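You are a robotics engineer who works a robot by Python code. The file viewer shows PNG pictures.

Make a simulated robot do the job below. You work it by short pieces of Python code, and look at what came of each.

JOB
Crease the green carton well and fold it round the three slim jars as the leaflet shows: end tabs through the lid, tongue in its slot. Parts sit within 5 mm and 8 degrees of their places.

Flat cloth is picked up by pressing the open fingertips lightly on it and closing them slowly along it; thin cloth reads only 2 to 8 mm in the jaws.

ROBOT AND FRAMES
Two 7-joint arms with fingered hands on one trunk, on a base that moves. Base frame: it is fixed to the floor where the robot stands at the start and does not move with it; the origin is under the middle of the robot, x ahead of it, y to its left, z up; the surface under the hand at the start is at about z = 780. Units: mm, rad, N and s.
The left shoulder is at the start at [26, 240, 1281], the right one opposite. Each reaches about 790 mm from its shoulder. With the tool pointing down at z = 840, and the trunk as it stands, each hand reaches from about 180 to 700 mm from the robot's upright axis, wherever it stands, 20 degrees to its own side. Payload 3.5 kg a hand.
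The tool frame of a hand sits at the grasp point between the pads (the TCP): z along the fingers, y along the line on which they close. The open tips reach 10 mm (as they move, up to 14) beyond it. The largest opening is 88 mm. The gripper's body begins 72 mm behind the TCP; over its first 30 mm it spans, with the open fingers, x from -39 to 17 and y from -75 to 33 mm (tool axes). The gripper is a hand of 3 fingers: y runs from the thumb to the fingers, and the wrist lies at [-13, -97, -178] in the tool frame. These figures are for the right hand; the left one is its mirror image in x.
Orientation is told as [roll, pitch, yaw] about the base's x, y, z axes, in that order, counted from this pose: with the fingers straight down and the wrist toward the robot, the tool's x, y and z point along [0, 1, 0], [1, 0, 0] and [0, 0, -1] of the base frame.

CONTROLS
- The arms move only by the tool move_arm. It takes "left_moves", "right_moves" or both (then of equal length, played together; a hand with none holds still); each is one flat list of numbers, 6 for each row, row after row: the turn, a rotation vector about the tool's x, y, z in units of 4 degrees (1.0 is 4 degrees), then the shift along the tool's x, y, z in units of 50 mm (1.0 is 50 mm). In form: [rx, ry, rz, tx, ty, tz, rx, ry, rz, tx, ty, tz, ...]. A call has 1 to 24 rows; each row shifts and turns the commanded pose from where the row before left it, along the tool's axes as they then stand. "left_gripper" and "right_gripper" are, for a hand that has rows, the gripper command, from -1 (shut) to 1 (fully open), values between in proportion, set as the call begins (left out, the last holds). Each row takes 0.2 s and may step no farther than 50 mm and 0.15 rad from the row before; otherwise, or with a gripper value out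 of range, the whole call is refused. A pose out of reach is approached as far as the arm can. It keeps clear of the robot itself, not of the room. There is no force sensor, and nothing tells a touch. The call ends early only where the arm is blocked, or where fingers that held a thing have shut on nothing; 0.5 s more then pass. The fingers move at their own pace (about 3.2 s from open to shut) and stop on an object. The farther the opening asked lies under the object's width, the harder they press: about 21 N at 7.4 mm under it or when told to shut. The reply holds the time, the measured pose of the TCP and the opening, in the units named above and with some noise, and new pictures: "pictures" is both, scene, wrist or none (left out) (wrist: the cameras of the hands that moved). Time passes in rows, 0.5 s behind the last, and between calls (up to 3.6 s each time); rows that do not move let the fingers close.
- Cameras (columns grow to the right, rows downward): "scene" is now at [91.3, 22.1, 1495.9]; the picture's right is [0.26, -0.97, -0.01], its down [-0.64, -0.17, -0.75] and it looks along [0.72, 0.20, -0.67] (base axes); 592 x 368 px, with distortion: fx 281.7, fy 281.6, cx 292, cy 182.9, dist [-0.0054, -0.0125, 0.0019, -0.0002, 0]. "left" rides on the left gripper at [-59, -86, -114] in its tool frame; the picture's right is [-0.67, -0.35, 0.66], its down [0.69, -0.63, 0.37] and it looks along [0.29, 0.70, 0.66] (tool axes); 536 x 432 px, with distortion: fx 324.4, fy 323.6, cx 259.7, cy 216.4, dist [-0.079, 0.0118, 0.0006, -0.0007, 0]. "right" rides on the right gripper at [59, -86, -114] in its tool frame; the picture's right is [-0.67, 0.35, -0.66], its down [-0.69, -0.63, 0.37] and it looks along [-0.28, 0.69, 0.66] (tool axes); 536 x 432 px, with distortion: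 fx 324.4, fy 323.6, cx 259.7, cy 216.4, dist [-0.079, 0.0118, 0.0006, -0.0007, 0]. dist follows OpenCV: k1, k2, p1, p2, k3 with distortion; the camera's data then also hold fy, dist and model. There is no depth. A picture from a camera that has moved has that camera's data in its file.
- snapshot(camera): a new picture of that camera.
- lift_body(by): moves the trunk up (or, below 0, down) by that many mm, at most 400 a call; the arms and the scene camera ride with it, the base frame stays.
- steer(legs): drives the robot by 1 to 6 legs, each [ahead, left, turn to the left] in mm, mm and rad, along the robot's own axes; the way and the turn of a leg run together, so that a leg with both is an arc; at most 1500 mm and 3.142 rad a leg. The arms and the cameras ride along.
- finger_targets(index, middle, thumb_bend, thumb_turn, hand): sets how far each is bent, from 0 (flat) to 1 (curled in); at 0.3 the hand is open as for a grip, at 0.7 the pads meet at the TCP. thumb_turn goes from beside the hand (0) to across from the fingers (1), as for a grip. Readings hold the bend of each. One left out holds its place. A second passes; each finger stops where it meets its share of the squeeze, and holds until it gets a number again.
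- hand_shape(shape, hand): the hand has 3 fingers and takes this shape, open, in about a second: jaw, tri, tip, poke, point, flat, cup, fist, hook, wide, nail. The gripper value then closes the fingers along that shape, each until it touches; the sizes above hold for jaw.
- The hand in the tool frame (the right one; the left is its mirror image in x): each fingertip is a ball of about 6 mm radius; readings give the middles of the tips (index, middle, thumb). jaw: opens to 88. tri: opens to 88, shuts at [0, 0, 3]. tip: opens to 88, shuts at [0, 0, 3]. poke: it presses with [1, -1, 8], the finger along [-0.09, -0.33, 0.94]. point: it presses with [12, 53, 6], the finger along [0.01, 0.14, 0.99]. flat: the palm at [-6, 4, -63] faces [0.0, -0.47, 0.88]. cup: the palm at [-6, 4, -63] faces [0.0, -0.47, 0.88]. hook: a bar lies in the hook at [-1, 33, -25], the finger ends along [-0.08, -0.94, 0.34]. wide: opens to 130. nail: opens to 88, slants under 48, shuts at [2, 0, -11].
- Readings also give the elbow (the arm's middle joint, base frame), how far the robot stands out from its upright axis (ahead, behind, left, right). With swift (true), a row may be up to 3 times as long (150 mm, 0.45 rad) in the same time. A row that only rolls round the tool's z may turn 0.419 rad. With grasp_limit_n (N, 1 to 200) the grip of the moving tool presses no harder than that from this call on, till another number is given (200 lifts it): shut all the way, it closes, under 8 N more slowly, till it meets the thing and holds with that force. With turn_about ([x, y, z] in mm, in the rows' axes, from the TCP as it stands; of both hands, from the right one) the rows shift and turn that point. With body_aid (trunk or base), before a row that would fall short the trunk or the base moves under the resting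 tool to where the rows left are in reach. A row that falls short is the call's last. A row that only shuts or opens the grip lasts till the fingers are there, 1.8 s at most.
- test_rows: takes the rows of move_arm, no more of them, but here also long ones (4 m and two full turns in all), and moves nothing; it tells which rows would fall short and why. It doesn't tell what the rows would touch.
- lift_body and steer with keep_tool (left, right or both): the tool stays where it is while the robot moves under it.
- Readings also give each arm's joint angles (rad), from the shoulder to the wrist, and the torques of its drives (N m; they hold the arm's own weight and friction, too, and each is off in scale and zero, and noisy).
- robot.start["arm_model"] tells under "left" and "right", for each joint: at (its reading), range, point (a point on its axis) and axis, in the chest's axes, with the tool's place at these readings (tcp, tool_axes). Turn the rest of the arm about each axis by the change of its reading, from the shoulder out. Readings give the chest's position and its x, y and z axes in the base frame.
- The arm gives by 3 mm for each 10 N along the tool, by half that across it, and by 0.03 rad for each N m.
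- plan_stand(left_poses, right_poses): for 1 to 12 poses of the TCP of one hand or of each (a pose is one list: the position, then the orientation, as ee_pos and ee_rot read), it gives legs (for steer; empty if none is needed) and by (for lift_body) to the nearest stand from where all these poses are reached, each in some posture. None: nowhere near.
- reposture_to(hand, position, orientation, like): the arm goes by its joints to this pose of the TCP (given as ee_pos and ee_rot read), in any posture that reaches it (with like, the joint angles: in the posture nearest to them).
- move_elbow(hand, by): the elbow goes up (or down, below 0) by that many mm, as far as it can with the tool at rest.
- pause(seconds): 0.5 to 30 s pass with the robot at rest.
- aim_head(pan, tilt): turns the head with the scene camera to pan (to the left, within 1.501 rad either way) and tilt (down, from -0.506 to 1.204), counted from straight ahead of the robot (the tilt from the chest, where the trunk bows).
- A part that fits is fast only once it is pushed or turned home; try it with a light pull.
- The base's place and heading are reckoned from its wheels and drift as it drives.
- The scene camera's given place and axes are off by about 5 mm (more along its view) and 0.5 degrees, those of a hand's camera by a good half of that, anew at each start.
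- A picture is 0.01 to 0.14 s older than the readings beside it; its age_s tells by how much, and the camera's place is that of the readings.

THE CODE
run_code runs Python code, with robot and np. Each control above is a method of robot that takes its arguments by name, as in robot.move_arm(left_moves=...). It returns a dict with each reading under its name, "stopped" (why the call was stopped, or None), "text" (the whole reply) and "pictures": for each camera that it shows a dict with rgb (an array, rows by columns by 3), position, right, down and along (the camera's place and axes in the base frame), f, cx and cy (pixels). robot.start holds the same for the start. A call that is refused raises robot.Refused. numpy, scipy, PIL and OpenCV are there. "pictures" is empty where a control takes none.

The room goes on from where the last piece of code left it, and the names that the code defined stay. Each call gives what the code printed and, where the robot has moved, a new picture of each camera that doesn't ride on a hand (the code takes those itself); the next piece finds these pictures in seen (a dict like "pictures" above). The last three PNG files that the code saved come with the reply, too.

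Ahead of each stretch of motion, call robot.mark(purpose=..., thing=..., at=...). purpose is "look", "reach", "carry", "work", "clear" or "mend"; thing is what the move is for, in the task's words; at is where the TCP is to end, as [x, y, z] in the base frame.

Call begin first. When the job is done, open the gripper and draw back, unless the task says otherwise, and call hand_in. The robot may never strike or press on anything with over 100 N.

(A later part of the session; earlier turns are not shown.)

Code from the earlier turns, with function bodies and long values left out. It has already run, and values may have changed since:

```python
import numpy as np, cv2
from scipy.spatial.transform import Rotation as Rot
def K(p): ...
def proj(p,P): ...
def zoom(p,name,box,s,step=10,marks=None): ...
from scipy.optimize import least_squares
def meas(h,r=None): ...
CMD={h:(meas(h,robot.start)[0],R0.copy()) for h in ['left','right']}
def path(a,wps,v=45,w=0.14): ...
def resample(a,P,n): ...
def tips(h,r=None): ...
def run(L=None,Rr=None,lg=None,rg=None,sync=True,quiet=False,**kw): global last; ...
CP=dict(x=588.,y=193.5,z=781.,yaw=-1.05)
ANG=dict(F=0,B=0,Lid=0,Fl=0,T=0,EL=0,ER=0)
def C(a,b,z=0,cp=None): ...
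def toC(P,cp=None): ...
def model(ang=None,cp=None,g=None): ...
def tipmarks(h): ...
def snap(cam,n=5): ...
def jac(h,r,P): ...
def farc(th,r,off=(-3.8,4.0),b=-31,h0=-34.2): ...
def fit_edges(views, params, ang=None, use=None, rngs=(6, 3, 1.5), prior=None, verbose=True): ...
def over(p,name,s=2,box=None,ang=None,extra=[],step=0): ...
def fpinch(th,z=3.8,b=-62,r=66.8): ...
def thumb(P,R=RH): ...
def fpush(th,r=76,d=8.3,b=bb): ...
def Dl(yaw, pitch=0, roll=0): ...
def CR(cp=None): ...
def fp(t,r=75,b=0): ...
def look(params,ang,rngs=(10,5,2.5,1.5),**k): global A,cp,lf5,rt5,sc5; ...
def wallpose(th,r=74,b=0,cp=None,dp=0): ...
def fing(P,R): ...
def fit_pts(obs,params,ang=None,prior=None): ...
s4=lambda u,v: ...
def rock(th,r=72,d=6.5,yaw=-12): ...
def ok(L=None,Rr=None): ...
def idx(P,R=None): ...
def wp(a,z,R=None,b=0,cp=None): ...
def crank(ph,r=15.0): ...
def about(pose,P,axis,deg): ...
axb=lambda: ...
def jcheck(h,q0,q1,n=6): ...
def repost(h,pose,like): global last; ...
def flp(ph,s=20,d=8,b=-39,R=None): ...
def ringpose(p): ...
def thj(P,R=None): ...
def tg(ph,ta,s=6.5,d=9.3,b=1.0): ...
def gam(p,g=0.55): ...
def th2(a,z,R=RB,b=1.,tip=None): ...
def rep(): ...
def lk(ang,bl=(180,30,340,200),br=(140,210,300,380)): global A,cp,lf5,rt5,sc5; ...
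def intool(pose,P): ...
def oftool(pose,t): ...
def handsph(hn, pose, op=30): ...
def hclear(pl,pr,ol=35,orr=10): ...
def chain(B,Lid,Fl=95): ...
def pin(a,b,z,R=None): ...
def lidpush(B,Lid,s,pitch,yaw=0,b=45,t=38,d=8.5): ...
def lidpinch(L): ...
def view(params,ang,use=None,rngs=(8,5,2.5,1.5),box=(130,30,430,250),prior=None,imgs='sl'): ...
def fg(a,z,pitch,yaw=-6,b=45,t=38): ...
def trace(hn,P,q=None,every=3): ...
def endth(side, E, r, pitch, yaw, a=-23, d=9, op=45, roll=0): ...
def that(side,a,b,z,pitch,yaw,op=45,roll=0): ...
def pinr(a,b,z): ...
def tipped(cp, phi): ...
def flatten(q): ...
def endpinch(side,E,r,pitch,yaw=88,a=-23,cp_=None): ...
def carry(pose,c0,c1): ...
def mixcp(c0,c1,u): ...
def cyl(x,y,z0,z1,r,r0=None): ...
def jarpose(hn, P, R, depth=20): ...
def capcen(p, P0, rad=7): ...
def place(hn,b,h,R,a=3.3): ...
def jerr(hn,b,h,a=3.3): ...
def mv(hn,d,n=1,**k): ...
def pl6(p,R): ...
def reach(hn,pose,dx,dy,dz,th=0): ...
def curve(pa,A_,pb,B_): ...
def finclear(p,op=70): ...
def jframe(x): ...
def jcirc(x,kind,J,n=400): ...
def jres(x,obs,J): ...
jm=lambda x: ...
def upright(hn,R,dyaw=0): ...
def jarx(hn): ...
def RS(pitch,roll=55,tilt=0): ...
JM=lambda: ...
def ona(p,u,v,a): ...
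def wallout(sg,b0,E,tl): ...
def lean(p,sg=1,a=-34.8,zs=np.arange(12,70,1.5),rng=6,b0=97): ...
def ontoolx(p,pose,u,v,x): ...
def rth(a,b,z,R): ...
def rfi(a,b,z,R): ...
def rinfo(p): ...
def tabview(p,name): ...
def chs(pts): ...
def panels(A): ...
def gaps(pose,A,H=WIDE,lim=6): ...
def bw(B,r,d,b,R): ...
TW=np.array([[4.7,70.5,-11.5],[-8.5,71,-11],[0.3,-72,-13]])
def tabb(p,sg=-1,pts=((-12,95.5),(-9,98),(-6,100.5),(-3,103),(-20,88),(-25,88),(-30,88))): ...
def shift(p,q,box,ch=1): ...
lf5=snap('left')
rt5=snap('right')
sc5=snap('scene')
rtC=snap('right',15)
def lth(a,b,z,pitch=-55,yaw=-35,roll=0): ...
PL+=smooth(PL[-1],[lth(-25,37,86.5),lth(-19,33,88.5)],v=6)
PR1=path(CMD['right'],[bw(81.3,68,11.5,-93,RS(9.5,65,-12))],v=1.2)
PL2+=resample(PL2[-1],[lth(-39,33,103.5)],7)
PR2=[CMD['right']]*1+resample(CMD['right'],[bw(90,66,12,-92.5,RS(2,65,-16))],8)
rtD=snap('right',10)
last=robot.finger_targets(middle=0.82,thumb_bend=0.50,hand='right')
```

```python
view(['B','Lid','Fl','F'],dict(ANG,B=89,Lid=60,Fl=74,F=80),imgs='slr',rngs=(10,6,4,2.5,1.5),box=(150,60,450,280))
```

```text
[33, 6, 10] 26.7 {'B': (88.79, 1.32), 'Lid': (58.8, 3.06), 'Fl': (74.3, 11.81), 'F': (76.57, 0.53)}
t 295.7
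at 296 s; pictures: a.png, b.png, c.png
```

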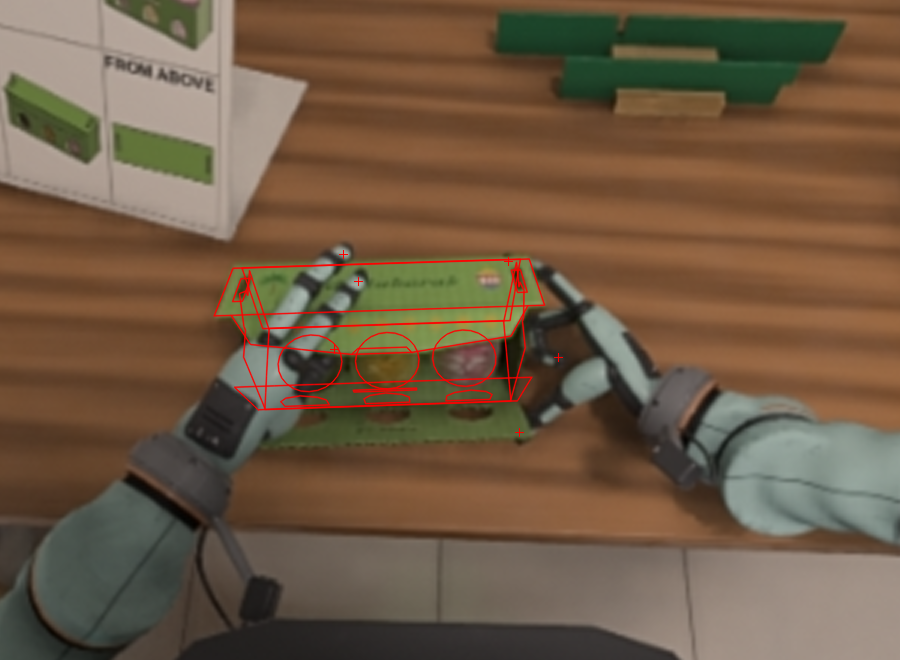

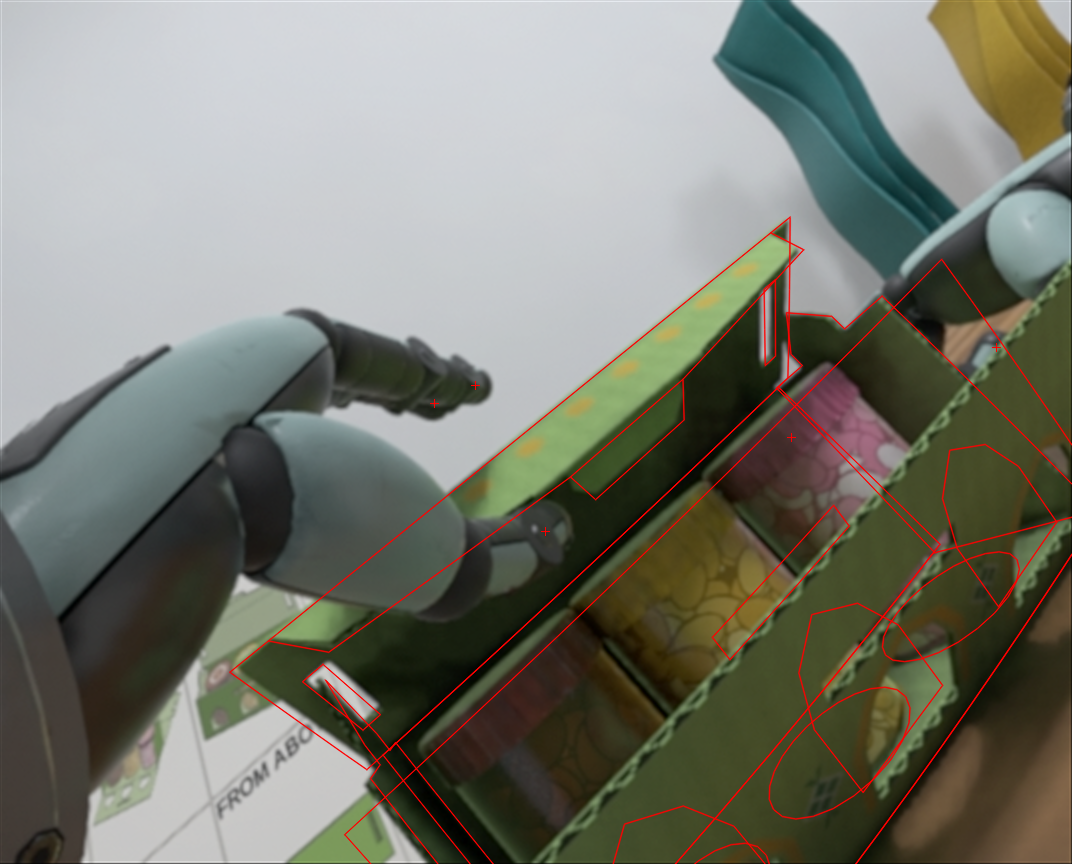

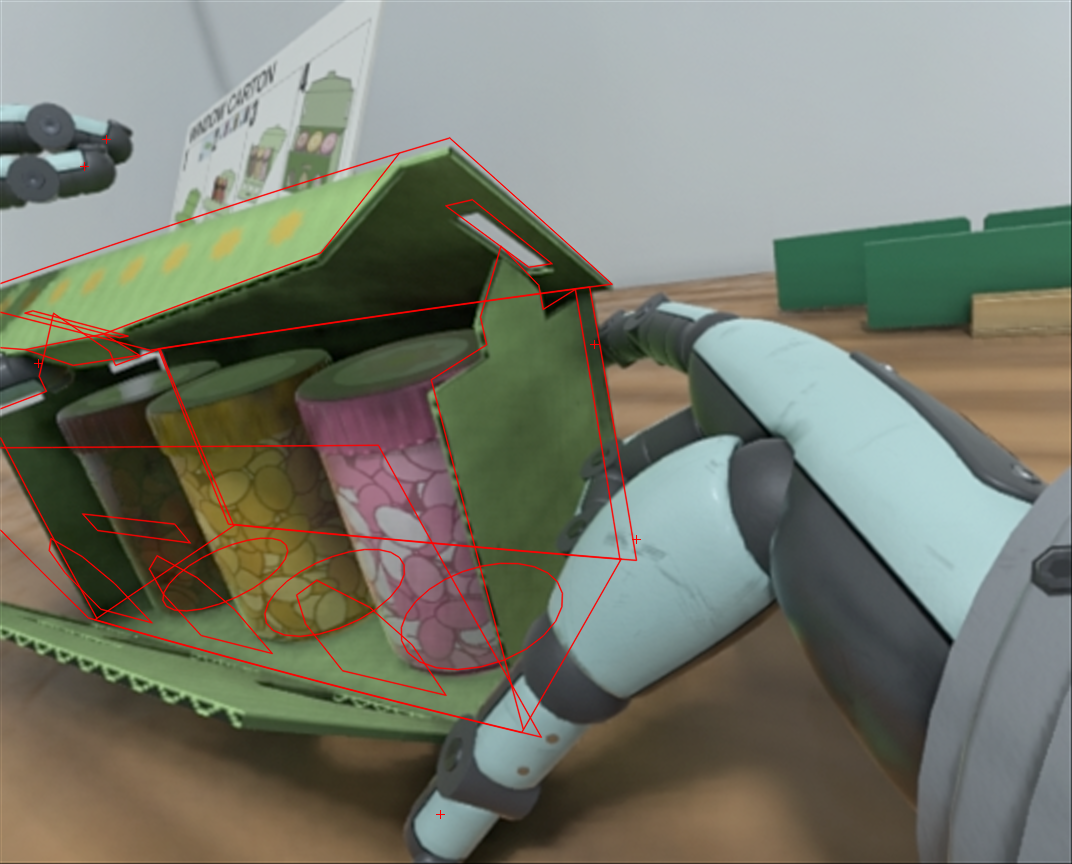

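```python
PR3=resample(CMD['right'],[bw(90,65,12,-91.5,RS(2,65,-12))],3)
run(Rr=PR3,grasp_limit_n=8,quiet=True);print(last['right_fingertips'],last['right_bend'],last['left_fingertips']);print(toC(tips('right')).round(1))
def pics(ang=None,box=(150,60,450,280),ov=True):
    global lf5,rt5,sc5
    lf5=snap('left');rt5=snap('right');sc5=snap('scene');ex=tipmarks('left')+tipmarks('right')
    if ov: over(sc5,'a.png',3,box,ang=ang,extra=ex);over(gam(lf5,.7),'b.png',2,ang=ang,extra=ex);over(gam(rt5,.7),'c.png',2,ang=ang,extra=ex)
    else: zoom(sc5,'a.png',box,900/(box[2]-box[0]),0,ex);zoom(gam(lf5,.7),'b.png',(0,0,536,432),2,0,ex);zoom(gam(rt5,.7),'c.png',(0,0,536,432),2,0,ex)
pics(ov=False)
```

```text
[[5.2, 71.0, -13.3], [-8.2, -7.4, -34.9], [-8.8, -48.3, 0.5]] [0.12, 0.9, 0.31, 1.0] [[-7.4, 58.0, -1.9], [8.7, 69.0, -0.8], [-4.8, 2.3, -0.1]]
[[  47.7  -93.6   67.3]
 [ -27.7 -121.8   49.5]
 [ -66.1  -91.5   26.4]]
at 297 s; pictures: scene, a.png, b.png, c.png
```

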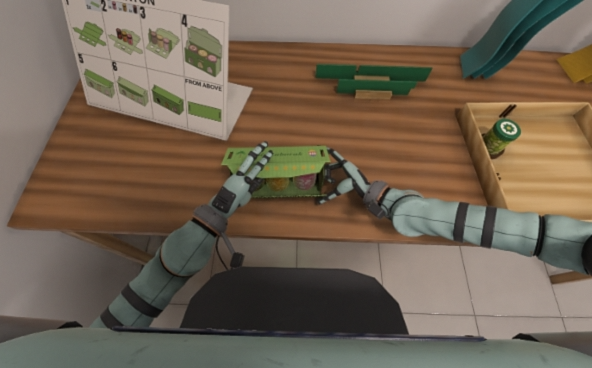

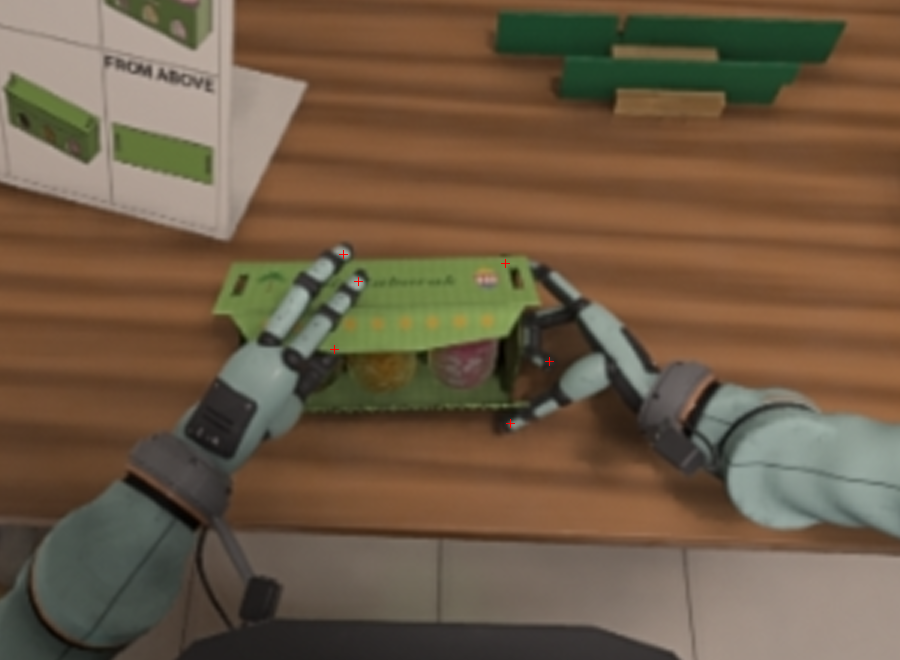

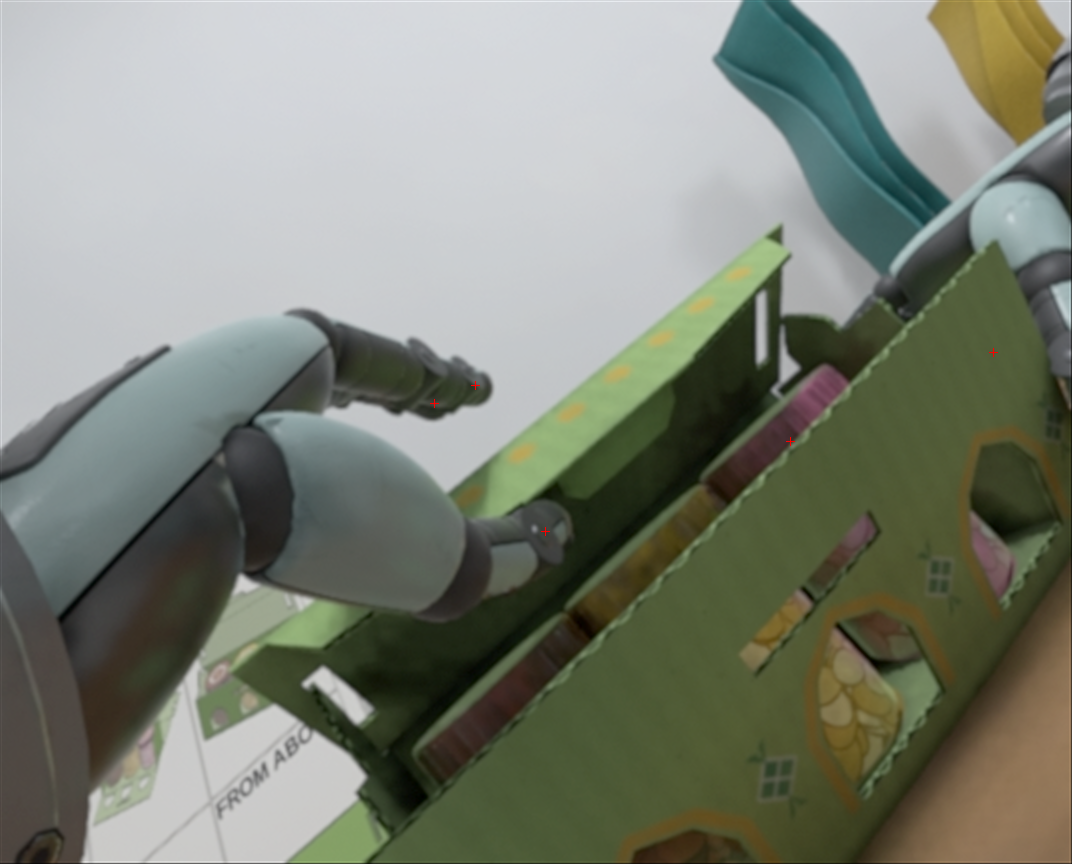

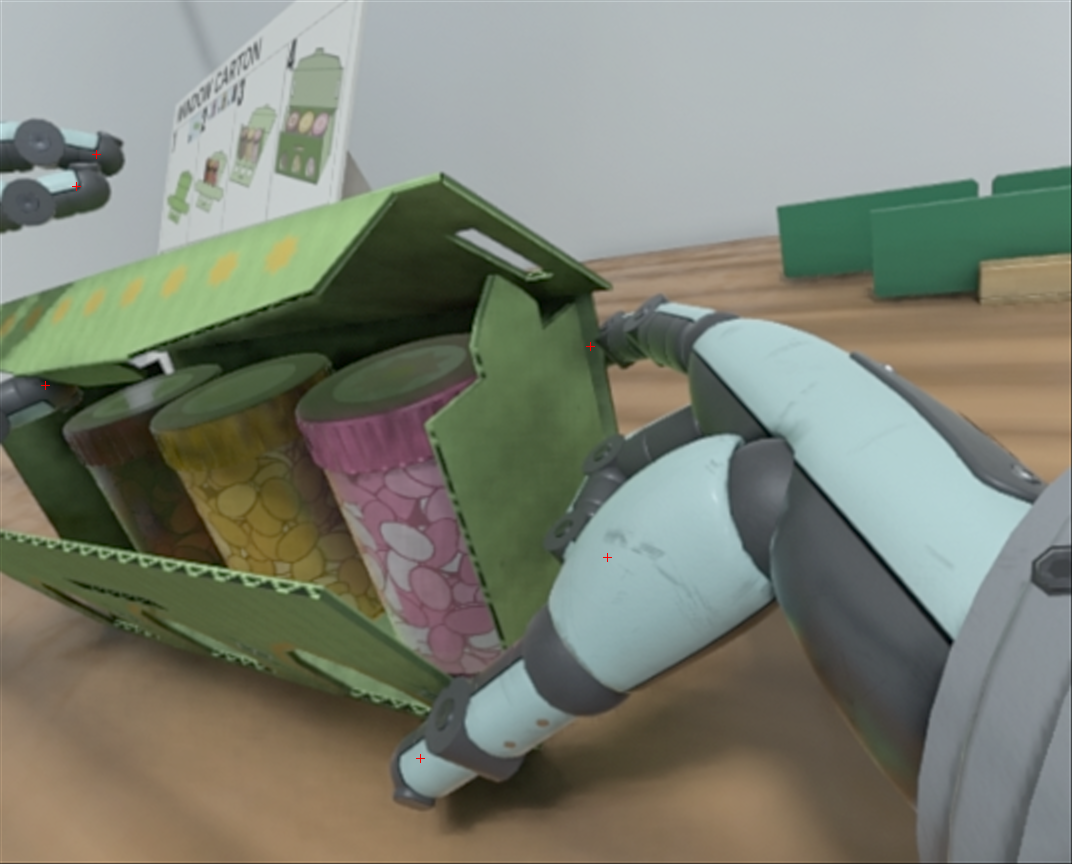

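```python
last=robot.pause(seconds=1.0);print(last['stopped'],last['right_fingertips'],last['right_bend'],last['left_fingertips']);print(toC(tips('right')).round(1))
pics(ov=False)
```

```text
None [[5.2, 71.0, -13.3], [-8.7, -8.6, -29.3], [-9.1, -47.0, 0.4]] [0.12, 0.87, 0.33, 0.99] [[-6.4, 62.0, -5.1], [8.7, 69.0, -0.8], [-4.8, 2.3, -0.1]]
[[  47.5  -93.9   67.2]
 [ -28.8 -117.    46.4]
 [ -64.9  -91.6   26.3]]
at 298 s; pictures: scene, a.png, b.png, c.png
```

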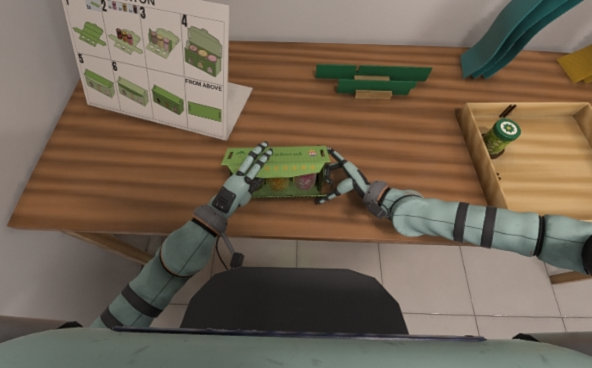

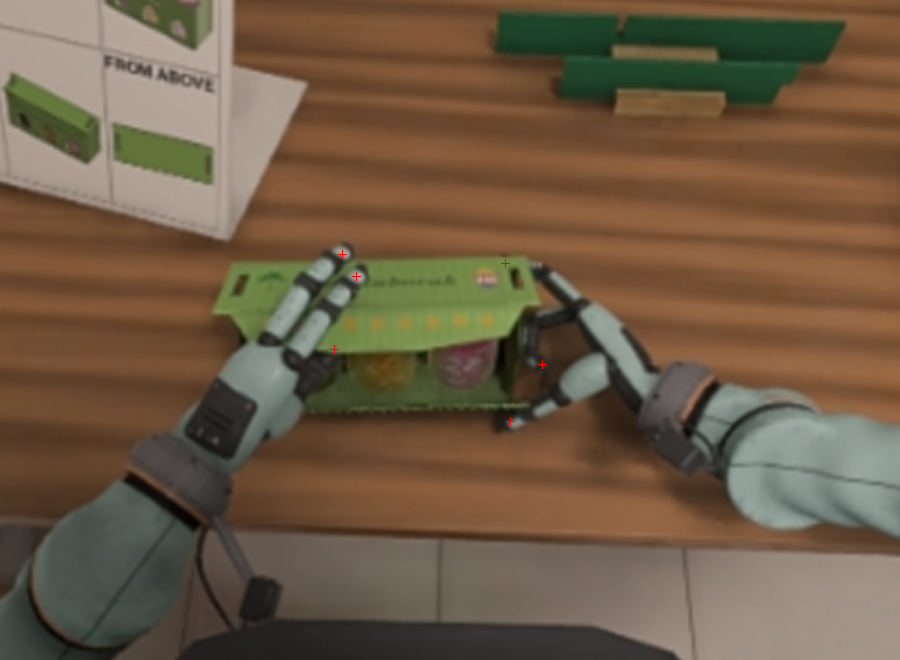

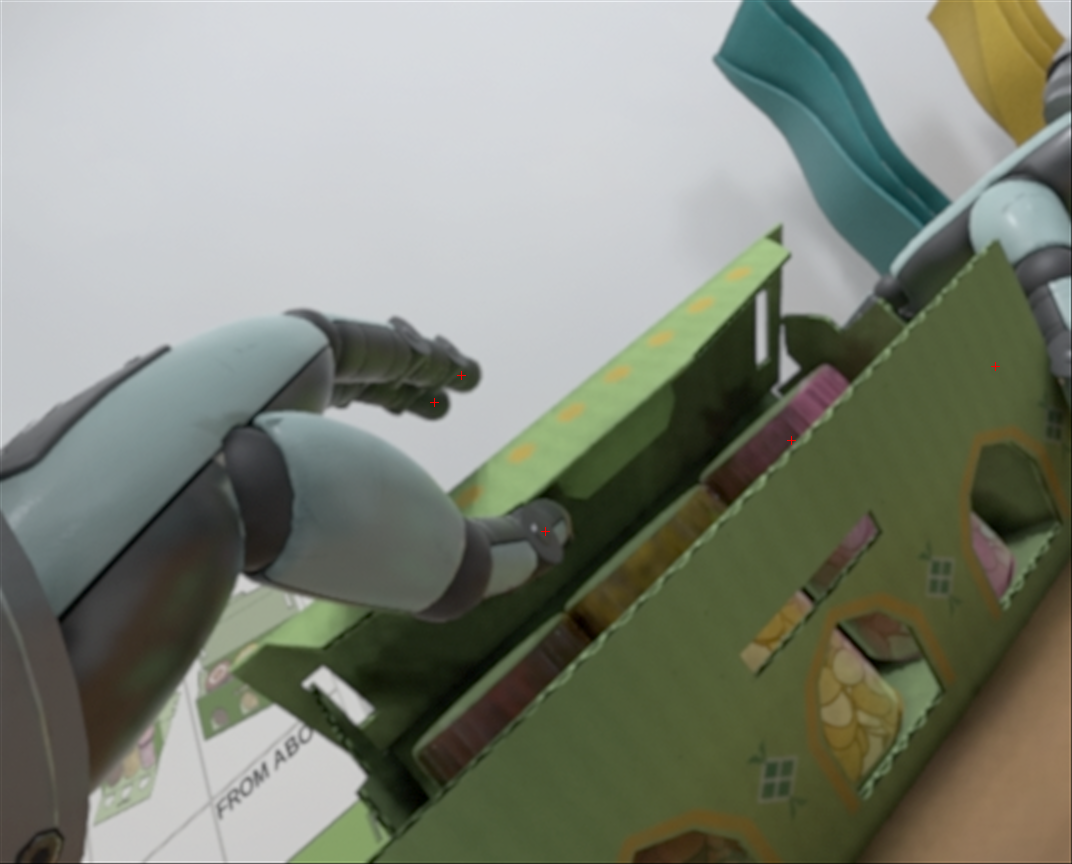

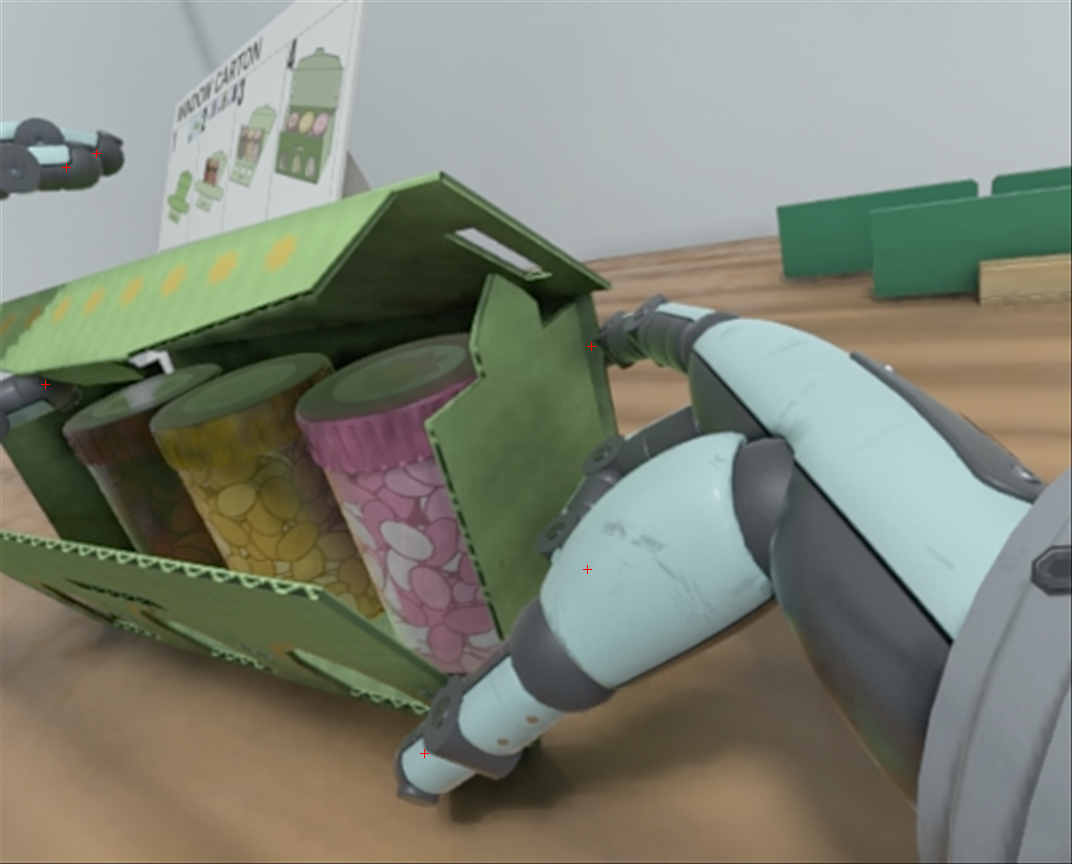

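```python
A,cp=fit_edges([sc5,lf5,rt5],['x','y','yaw','B','Lid','Fl','F'],ang=dict(ANG,B=89.5,Lid=60,Fl=75,F=68),rngs=(6,4,2.5,1.5))
old=dict(CP);CP.update(cp)
over(sc5,'a.png',6,(210,130,360,220),ang=A);over(gam(lf5,.7),'b.png',2,ang=A)
zoom(gam(rt5,.6),'c.png',(190,80,330,340),4,10,[wallout(-1,96.3,90,18),model(A)['Lid'],model(A)['Lid2']])
print(lean(rt5,-1,zs=np.arange(20,80,1.5),rng=5),lean(rtD,-1,zs=np.arange(20,80,1.5),rng=5),lean(rtC,-1,zs=np.arange(20,80,1.5),rng=5))
```

```text
[45, 14, 19] 35.1 {'x': (541.86, 0.45), 'y': (235.96, 0.56), 'yaw': (2.28, 0.14), 'B': (88.28, 0.87), 'Lid': (57.16, 2.3), 'Fl': (73.55, 12.86), 'F': (65.24, 0.18)}
{'E': np.float64(90.48), 'b0': np.float64(95.97), 'sd': 0.59} {'E': np.float64(89.34), 'b0': np.float64(96.66), 'sd': 0.44} {'E': np.float64(87.07), 'b0': np.float64(96.35), 'sd': 0.59}
at 298 s; pictures: a.png, b.png, c.png
```

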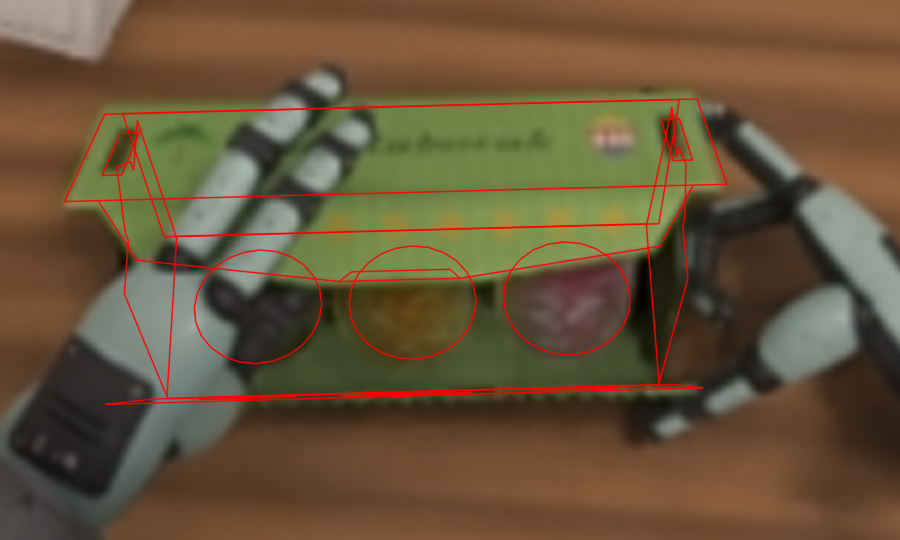

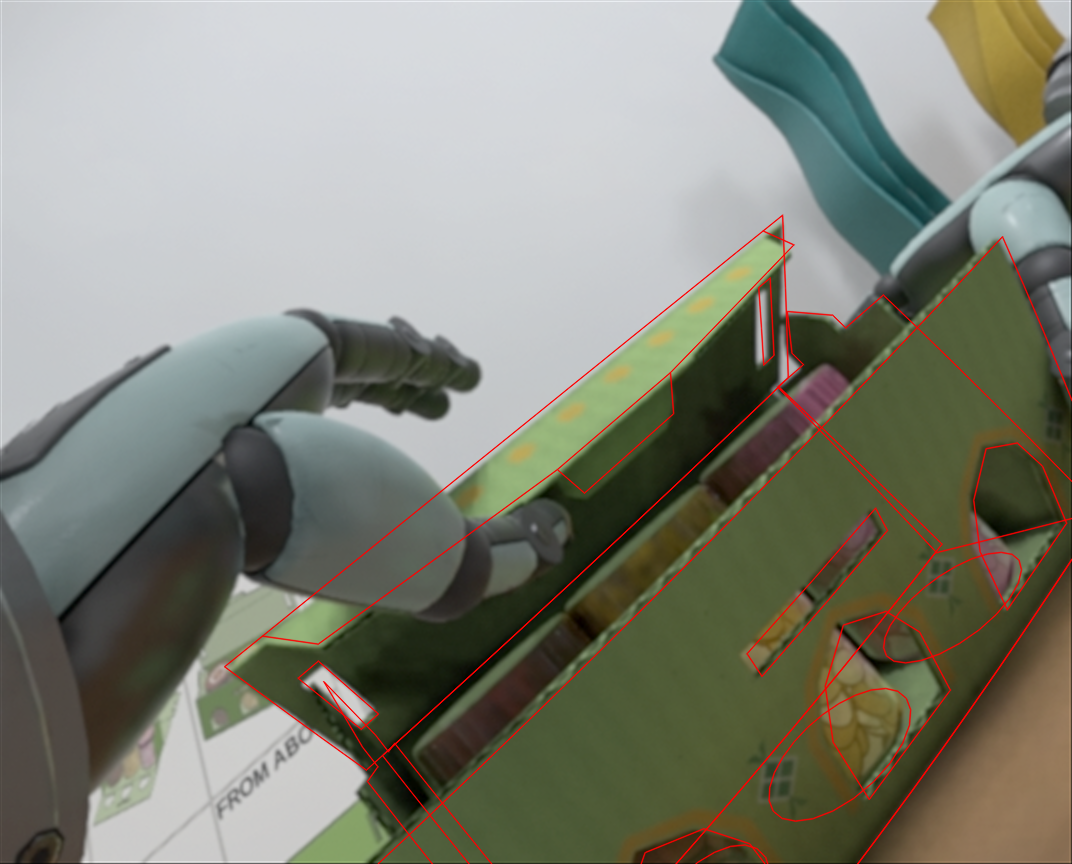

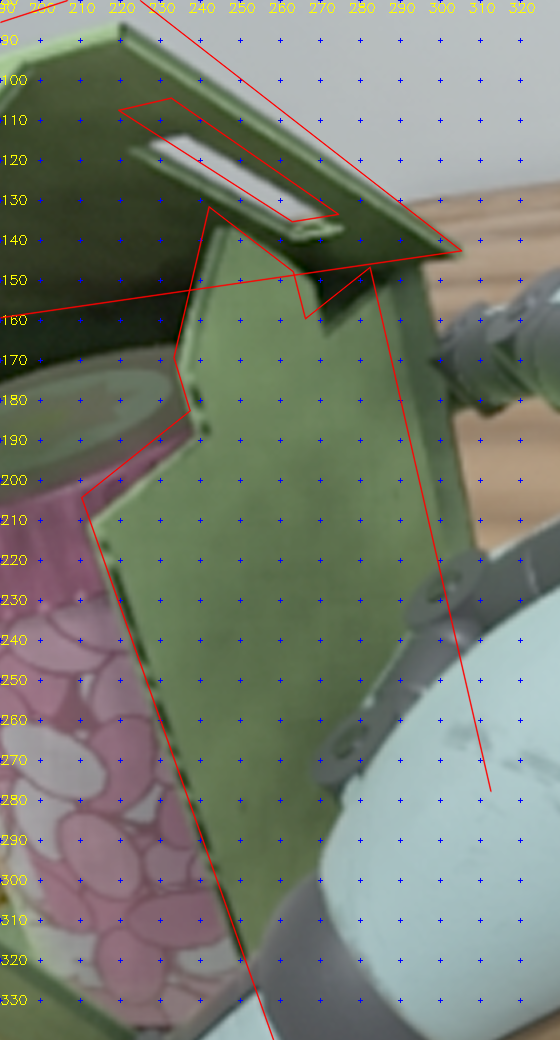

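```python
def cpt(A,nm,s,t):
    uv=lambda d:np.array([np.cos(np.radians(d)),0,np.sin(np.radians(d))])
    if nm in('EL','ER'):
        sg=1 if nm=='EL' else -1;e=np.radians(A[nm]);return np.array([t,sg*(96.3+s*np.cos(e)),s*np.sin(e)])
    if nm=='T':
        O,u,w,*_=panels(A)['Fl'];return O+29*u+s*uv(A['B']+A['Lid']+A['Fl']+A['T'])+t*w
    O,u,w,*_=panels(A)[nm];return O+s*u+t*w
def pfit(obs,names,A0,sig=None,camt=1.0,camr=0.3,pr=True):
    # obs: list of (picture,[(panel,s,t,u,v)])
    sig=dict(dict(x=4,y=4,yaw=2),**(sig or {}));n=len(names)
    def un(x):
        A=dict(A0);c=dict(CP)
        for k,v in zip(names,x): (c if k in c else A)[k]+=v
        return A,c
    def f(x):
        A,c=un(x);r=[]
        for j,(p,L) in enumerate(obs):
            d=x[n+6*j:n+6*j+6];o=np.array(p['position']);Q=Rot.from_rotvec(np.radians(d[3:])).as_matrix()
            P=np.array([C(*cpt(A,*l[:3]),cp=c) for l in L]);r+=list(((proj(p,(P-o-d[:3])@Q+o)-np.array([l[3:] for l in L]))/1.0).ravel())
        for j in range(len(obs)): d=x[n+6*j:n+6*j+6];r+=list(d[:3]/camt)+list(d[3:]/camr)
        return np.r_[r,[v/sig.get(k,20) for k,v in zip(names,x)]]
    s=least_squares(f,np.zeros(n+6*len(obs)));A,c=un(s.x);sd=np.sqrt(np.diag(np.linalg.inv(s.jac.T@s.jac)))
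    m=2*sum(len(o[1]) for o in obs)
    if pr: print({k:(round(float((c if k in c else A)[k]),2),round(float(e),2)) for k,e in zip(names,sd)},'\nres',s.fun[:m].round(1).reshape(-1,2).tolist(),'\ncam',s.x[n:].round(1))
    return A,c
oR=[('Lid',74.6,-108,220.5,87.5),('Lid',0,-108,304.5,143),('Lid',54.5,-92.2,222,117.5),('Lid',54.5,-99.4,236.5,113.5),('Lid',19.6,-99.4,275,137),('Lid',19.6,-92.2,263.5,139.5),('ER',106,0,245.5,137),('ER',88,-34.8,214,210.5),('ER',88,14.3,271,163),('ER',88,-14.3,241.5,189),('F',87,-101.4,159,295),('Fl',0,-97,196,95),('Fl',20,-86,157.5,144.5)]
oL=[('Lid',74.6,108,116.5,336),('Lid',74.6,-108,390,112.5),('F',87,-101.4,498,120.5),('ER',106,0,391,158),('ER',88,-34.8,439,149),('F',63,22.4,370,328),('F',56.5,22.4,376.5,337),('F',63,-22.4,434,256),('F',56.5,-22.4,439.5,264),('EL',114,0,157,341)]
A,cp=pfit([(rt5,oR),(lf5,oL)],['x','y','yaw','B','Lid','Fl','F','ER','EL'],dict(ANG,B=89.5,Lid=60,Fl=75,F=66))
CP.update(cp);pr=meas('right')
for nm,uv_ in (('DIP',(277,265)),('PIP',(302,227))):
    m=ontoolx(rt5,pr,*uv_,-4);m[0]=-10;print(nm,m.round(1),toC(oftool(pr,m)).round(1))
print(toC(tips('right')).round(1),toC(tips('left')).round(1))
over(gam(lf5,.7),'b.png',2,ang=A);over(gam(rt5,.7),'c.png',2,ang=A);zoom(gam(sc5,.6),'a.png',(295,135,365,215),11,0,[wallout(-1,96.3,90,18)])
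```

```text
{'x': (542.32, 0.92), 'y': (236.3, 0.91), 'yaw': (2.0, 0.25), 'B': (86.23, 0.35), 'Lid': (61.19, 0.46), 'Fl': (68.68, 1.36), 'F': (65.36, 0.28), 'ER': (88.4, 0.21), 'EL': (89.37, 0.33)} 
res [[1.1, 1.0], [1.8, 2.2], [-1.2, -1.3], [-1.7, -0.5], [0.1, 0.1], [-0.8, -0.4], [0.8, -1.1], [-0.3, -0.6], [-1.5, 0.7], [-0.8, -1.6], [0.4, 0.8], [1.4, 0.3], [0.2, -0.3], [-1.0, 0.1], [0.7, 0.0], [-0.5, -0.0], [1.0, -1.7], [-0.0, -0.1], [-0.5, -1.5], [0.4, 0.7], [-0.5, -1.0], [-0.1, 2.1], [1.0, 1.1]] 
cam [ 0.9 -0.6  1.2  0.4 -0.1 -0.  -0.9  0.6 -0.3 -0.1  0.1 -0.2]
DIP [-10.    2.1 -19.1] [ -16. -109.   43.]
PIP [-10.   24.3 -26.5] [   5.5 -114.7   50.4]
[[  48.9  -94.2   67.2]
 [ -27.1 -118.2   46.4]
 [ -63.5  -93.2   26.3]] [[-15.8  12.  154.5]
 [ -1.1  20.3 157.7]
 [-40.1  30.3 102.8]]
at 298 s; pictures: b.png, c.png, a.png
```

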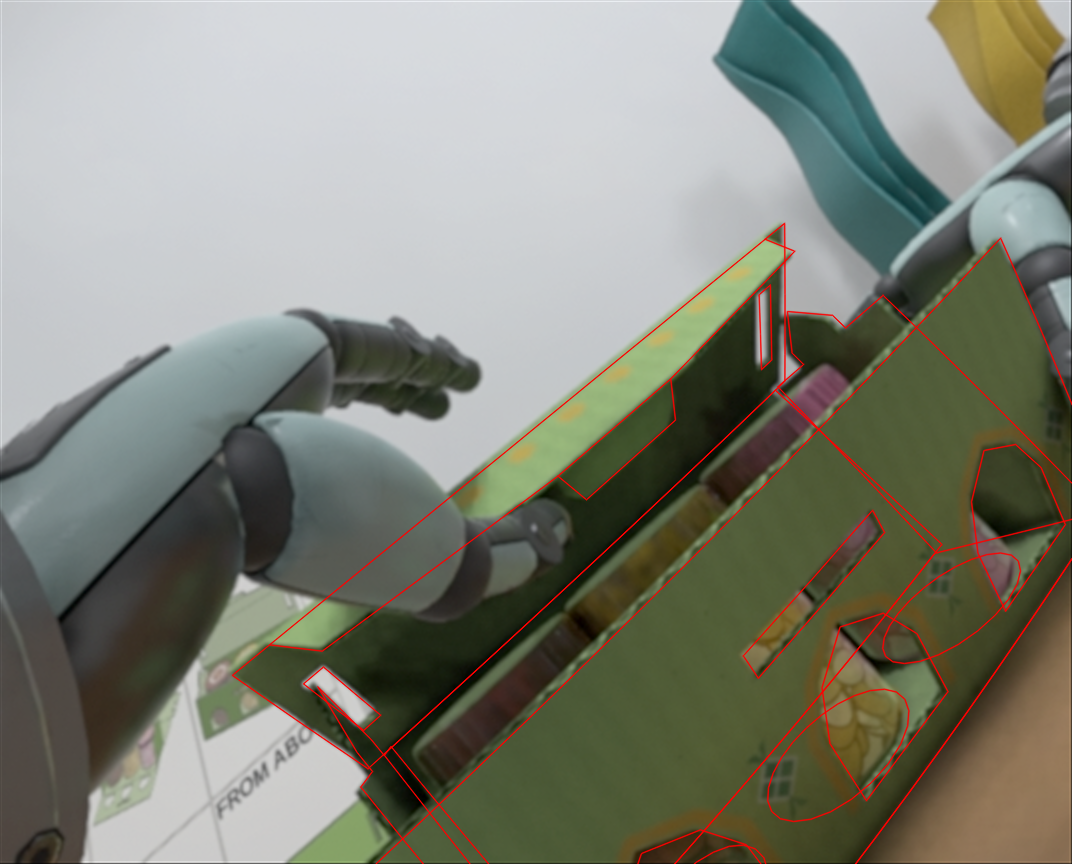

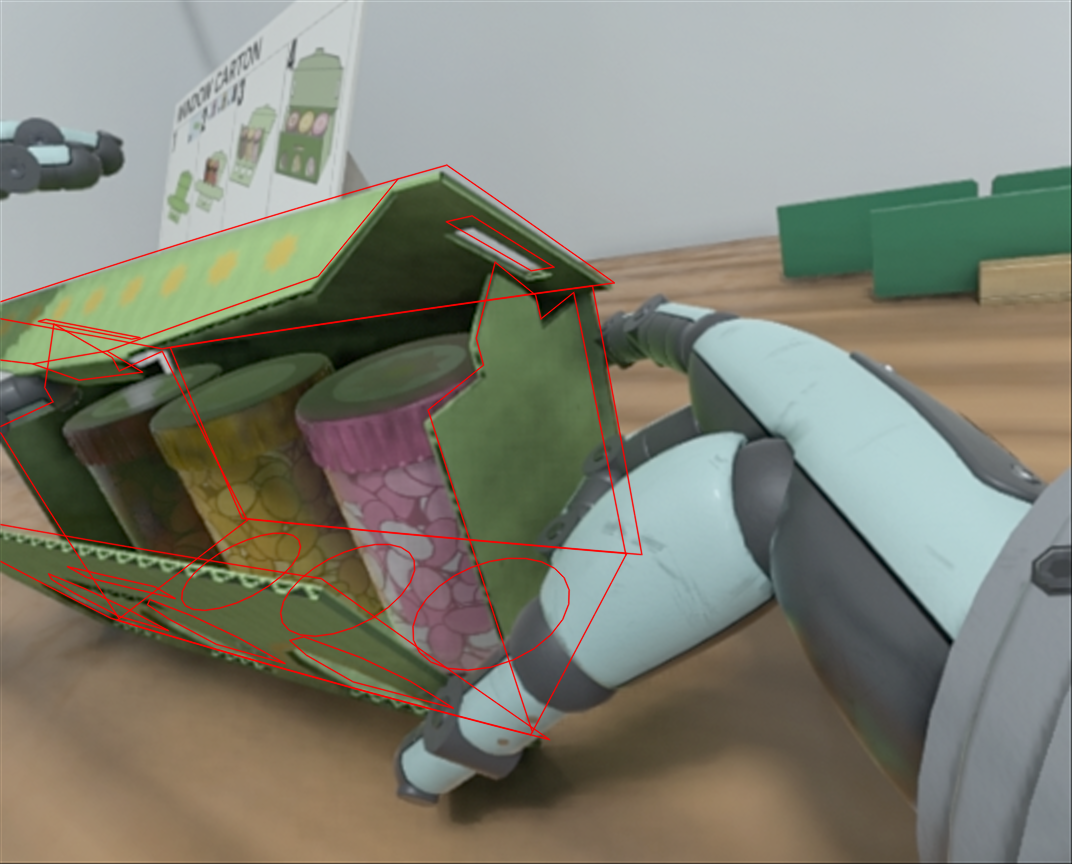

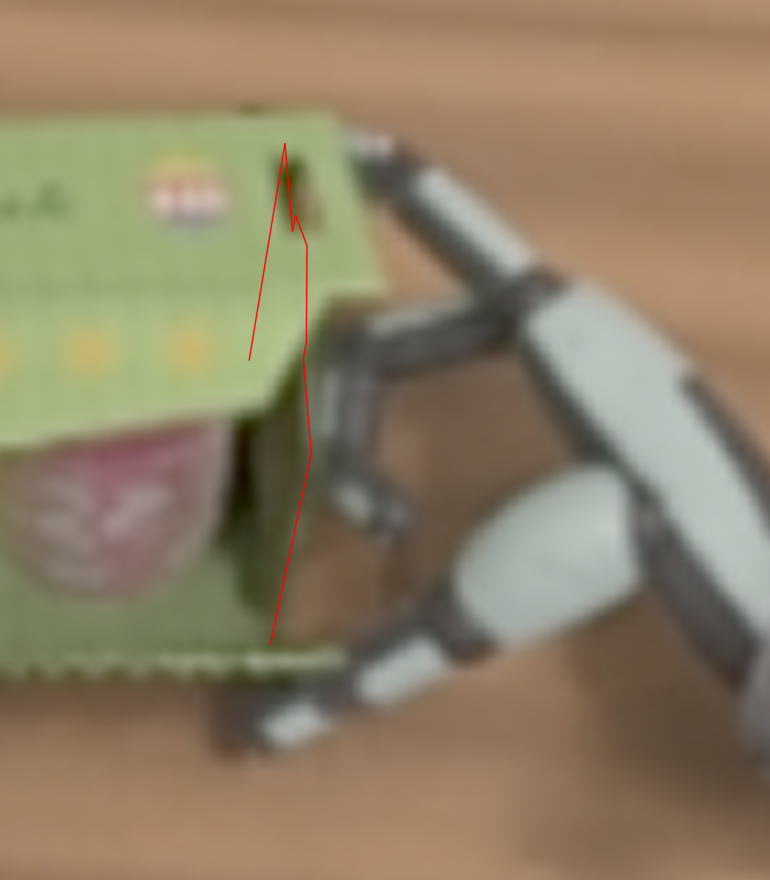

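```python
ANG.update({k:A[k] for k in ('B','Lid','Fl','F')})
last=robot.finger_targets(thumb_bend=0.52,hand='right');print(last['stopped'],last['right_fingertips'],last['right_bend'],last['left_fingertips'])
print(toC(tips('right')).round(1))
pics(ov=False)
```

```text
None [[5.2, 71.0, -13.3], [-8.2, -10.4, -21.9], [-11.2, -41.5, 1.8]] [0.12, 0.84, 0.34, 1.0] [[-5.9, 62.1, -4.1], [8.7, 69.0, -0.8], [-4.8, 2.3, -0.1]]
[[  48.8  -94.1   67.1]
 [ -28.7 -111.5   43.3]
 [ -57.8  -92.8   24.8]]
at 299 s; pictures: scene, a.png, b.png, c.png
```

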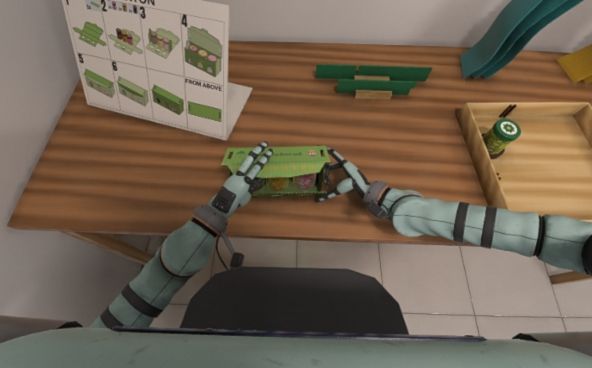

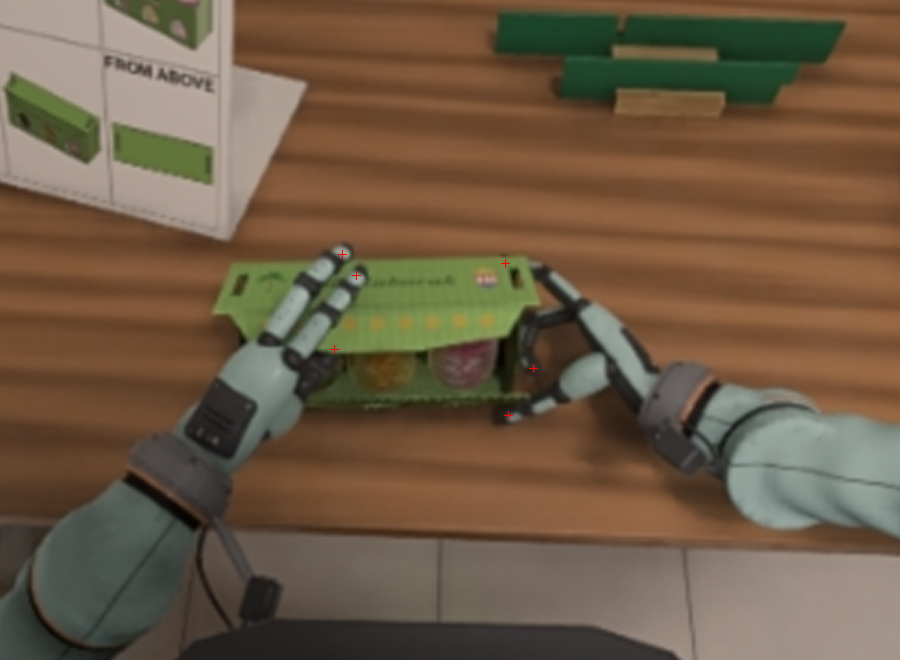

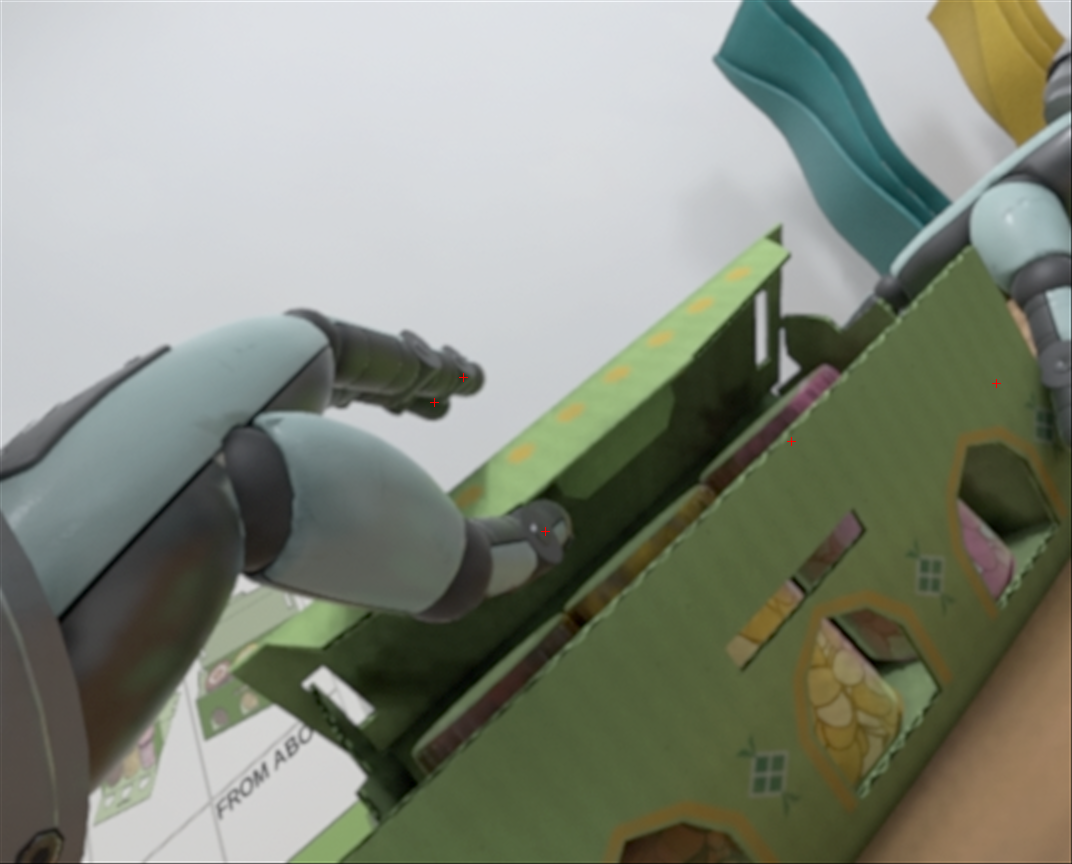

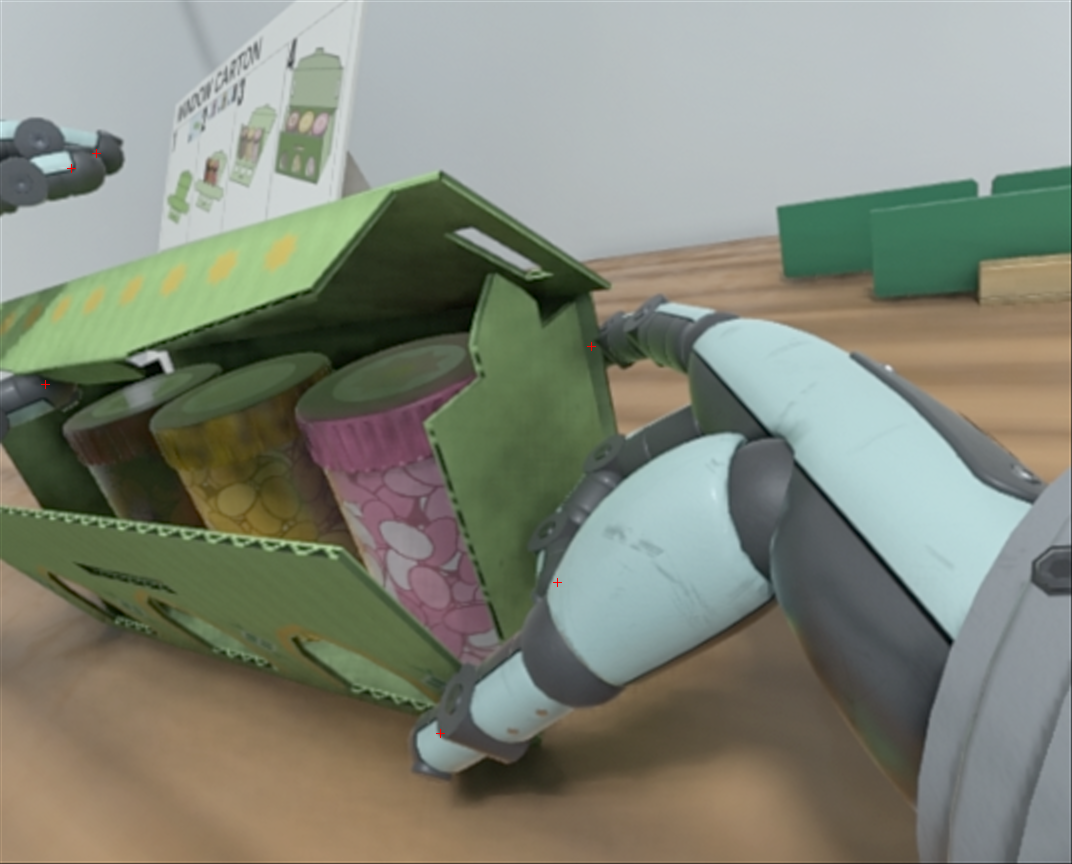

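```python
Pi=oftool(CMD['right'],TW[0]);g=about(CMD['right'],Pi,CR()@np.array([0,1,0]),5.5);g=(g[0]+CR()@np.array([-1.5,0,0]),g[1])
PR4=resample(CMD['right'],[g],4);ok(None,PR4)
run(Rr=PR4,grasp_limit_n=15,quiet=True);print(last['right_fingertips'],last['right_bend'],last['left_fingertips']);print(toC(tips('right')).round(1))
pics(ov=False)
```

```text
[[4.8, 70.6, -11.7], [-7.9, -9.6, -18.5], [-10.6, -45.3, 2.6]] [0.12, 0.82, 0.33, 1.0] [[-5.8, 58.0, -1.4], [8.7, 69.0, -0.8], [-4.8, 2.3, -0.1]]
[[  47.5  -92.    66.9]
 [ -30.8 -107.3   50.7]
 [ -66.1  -91.    35.9]]
at 300 s; pictures: scene, a.png, b.png, c.png
```

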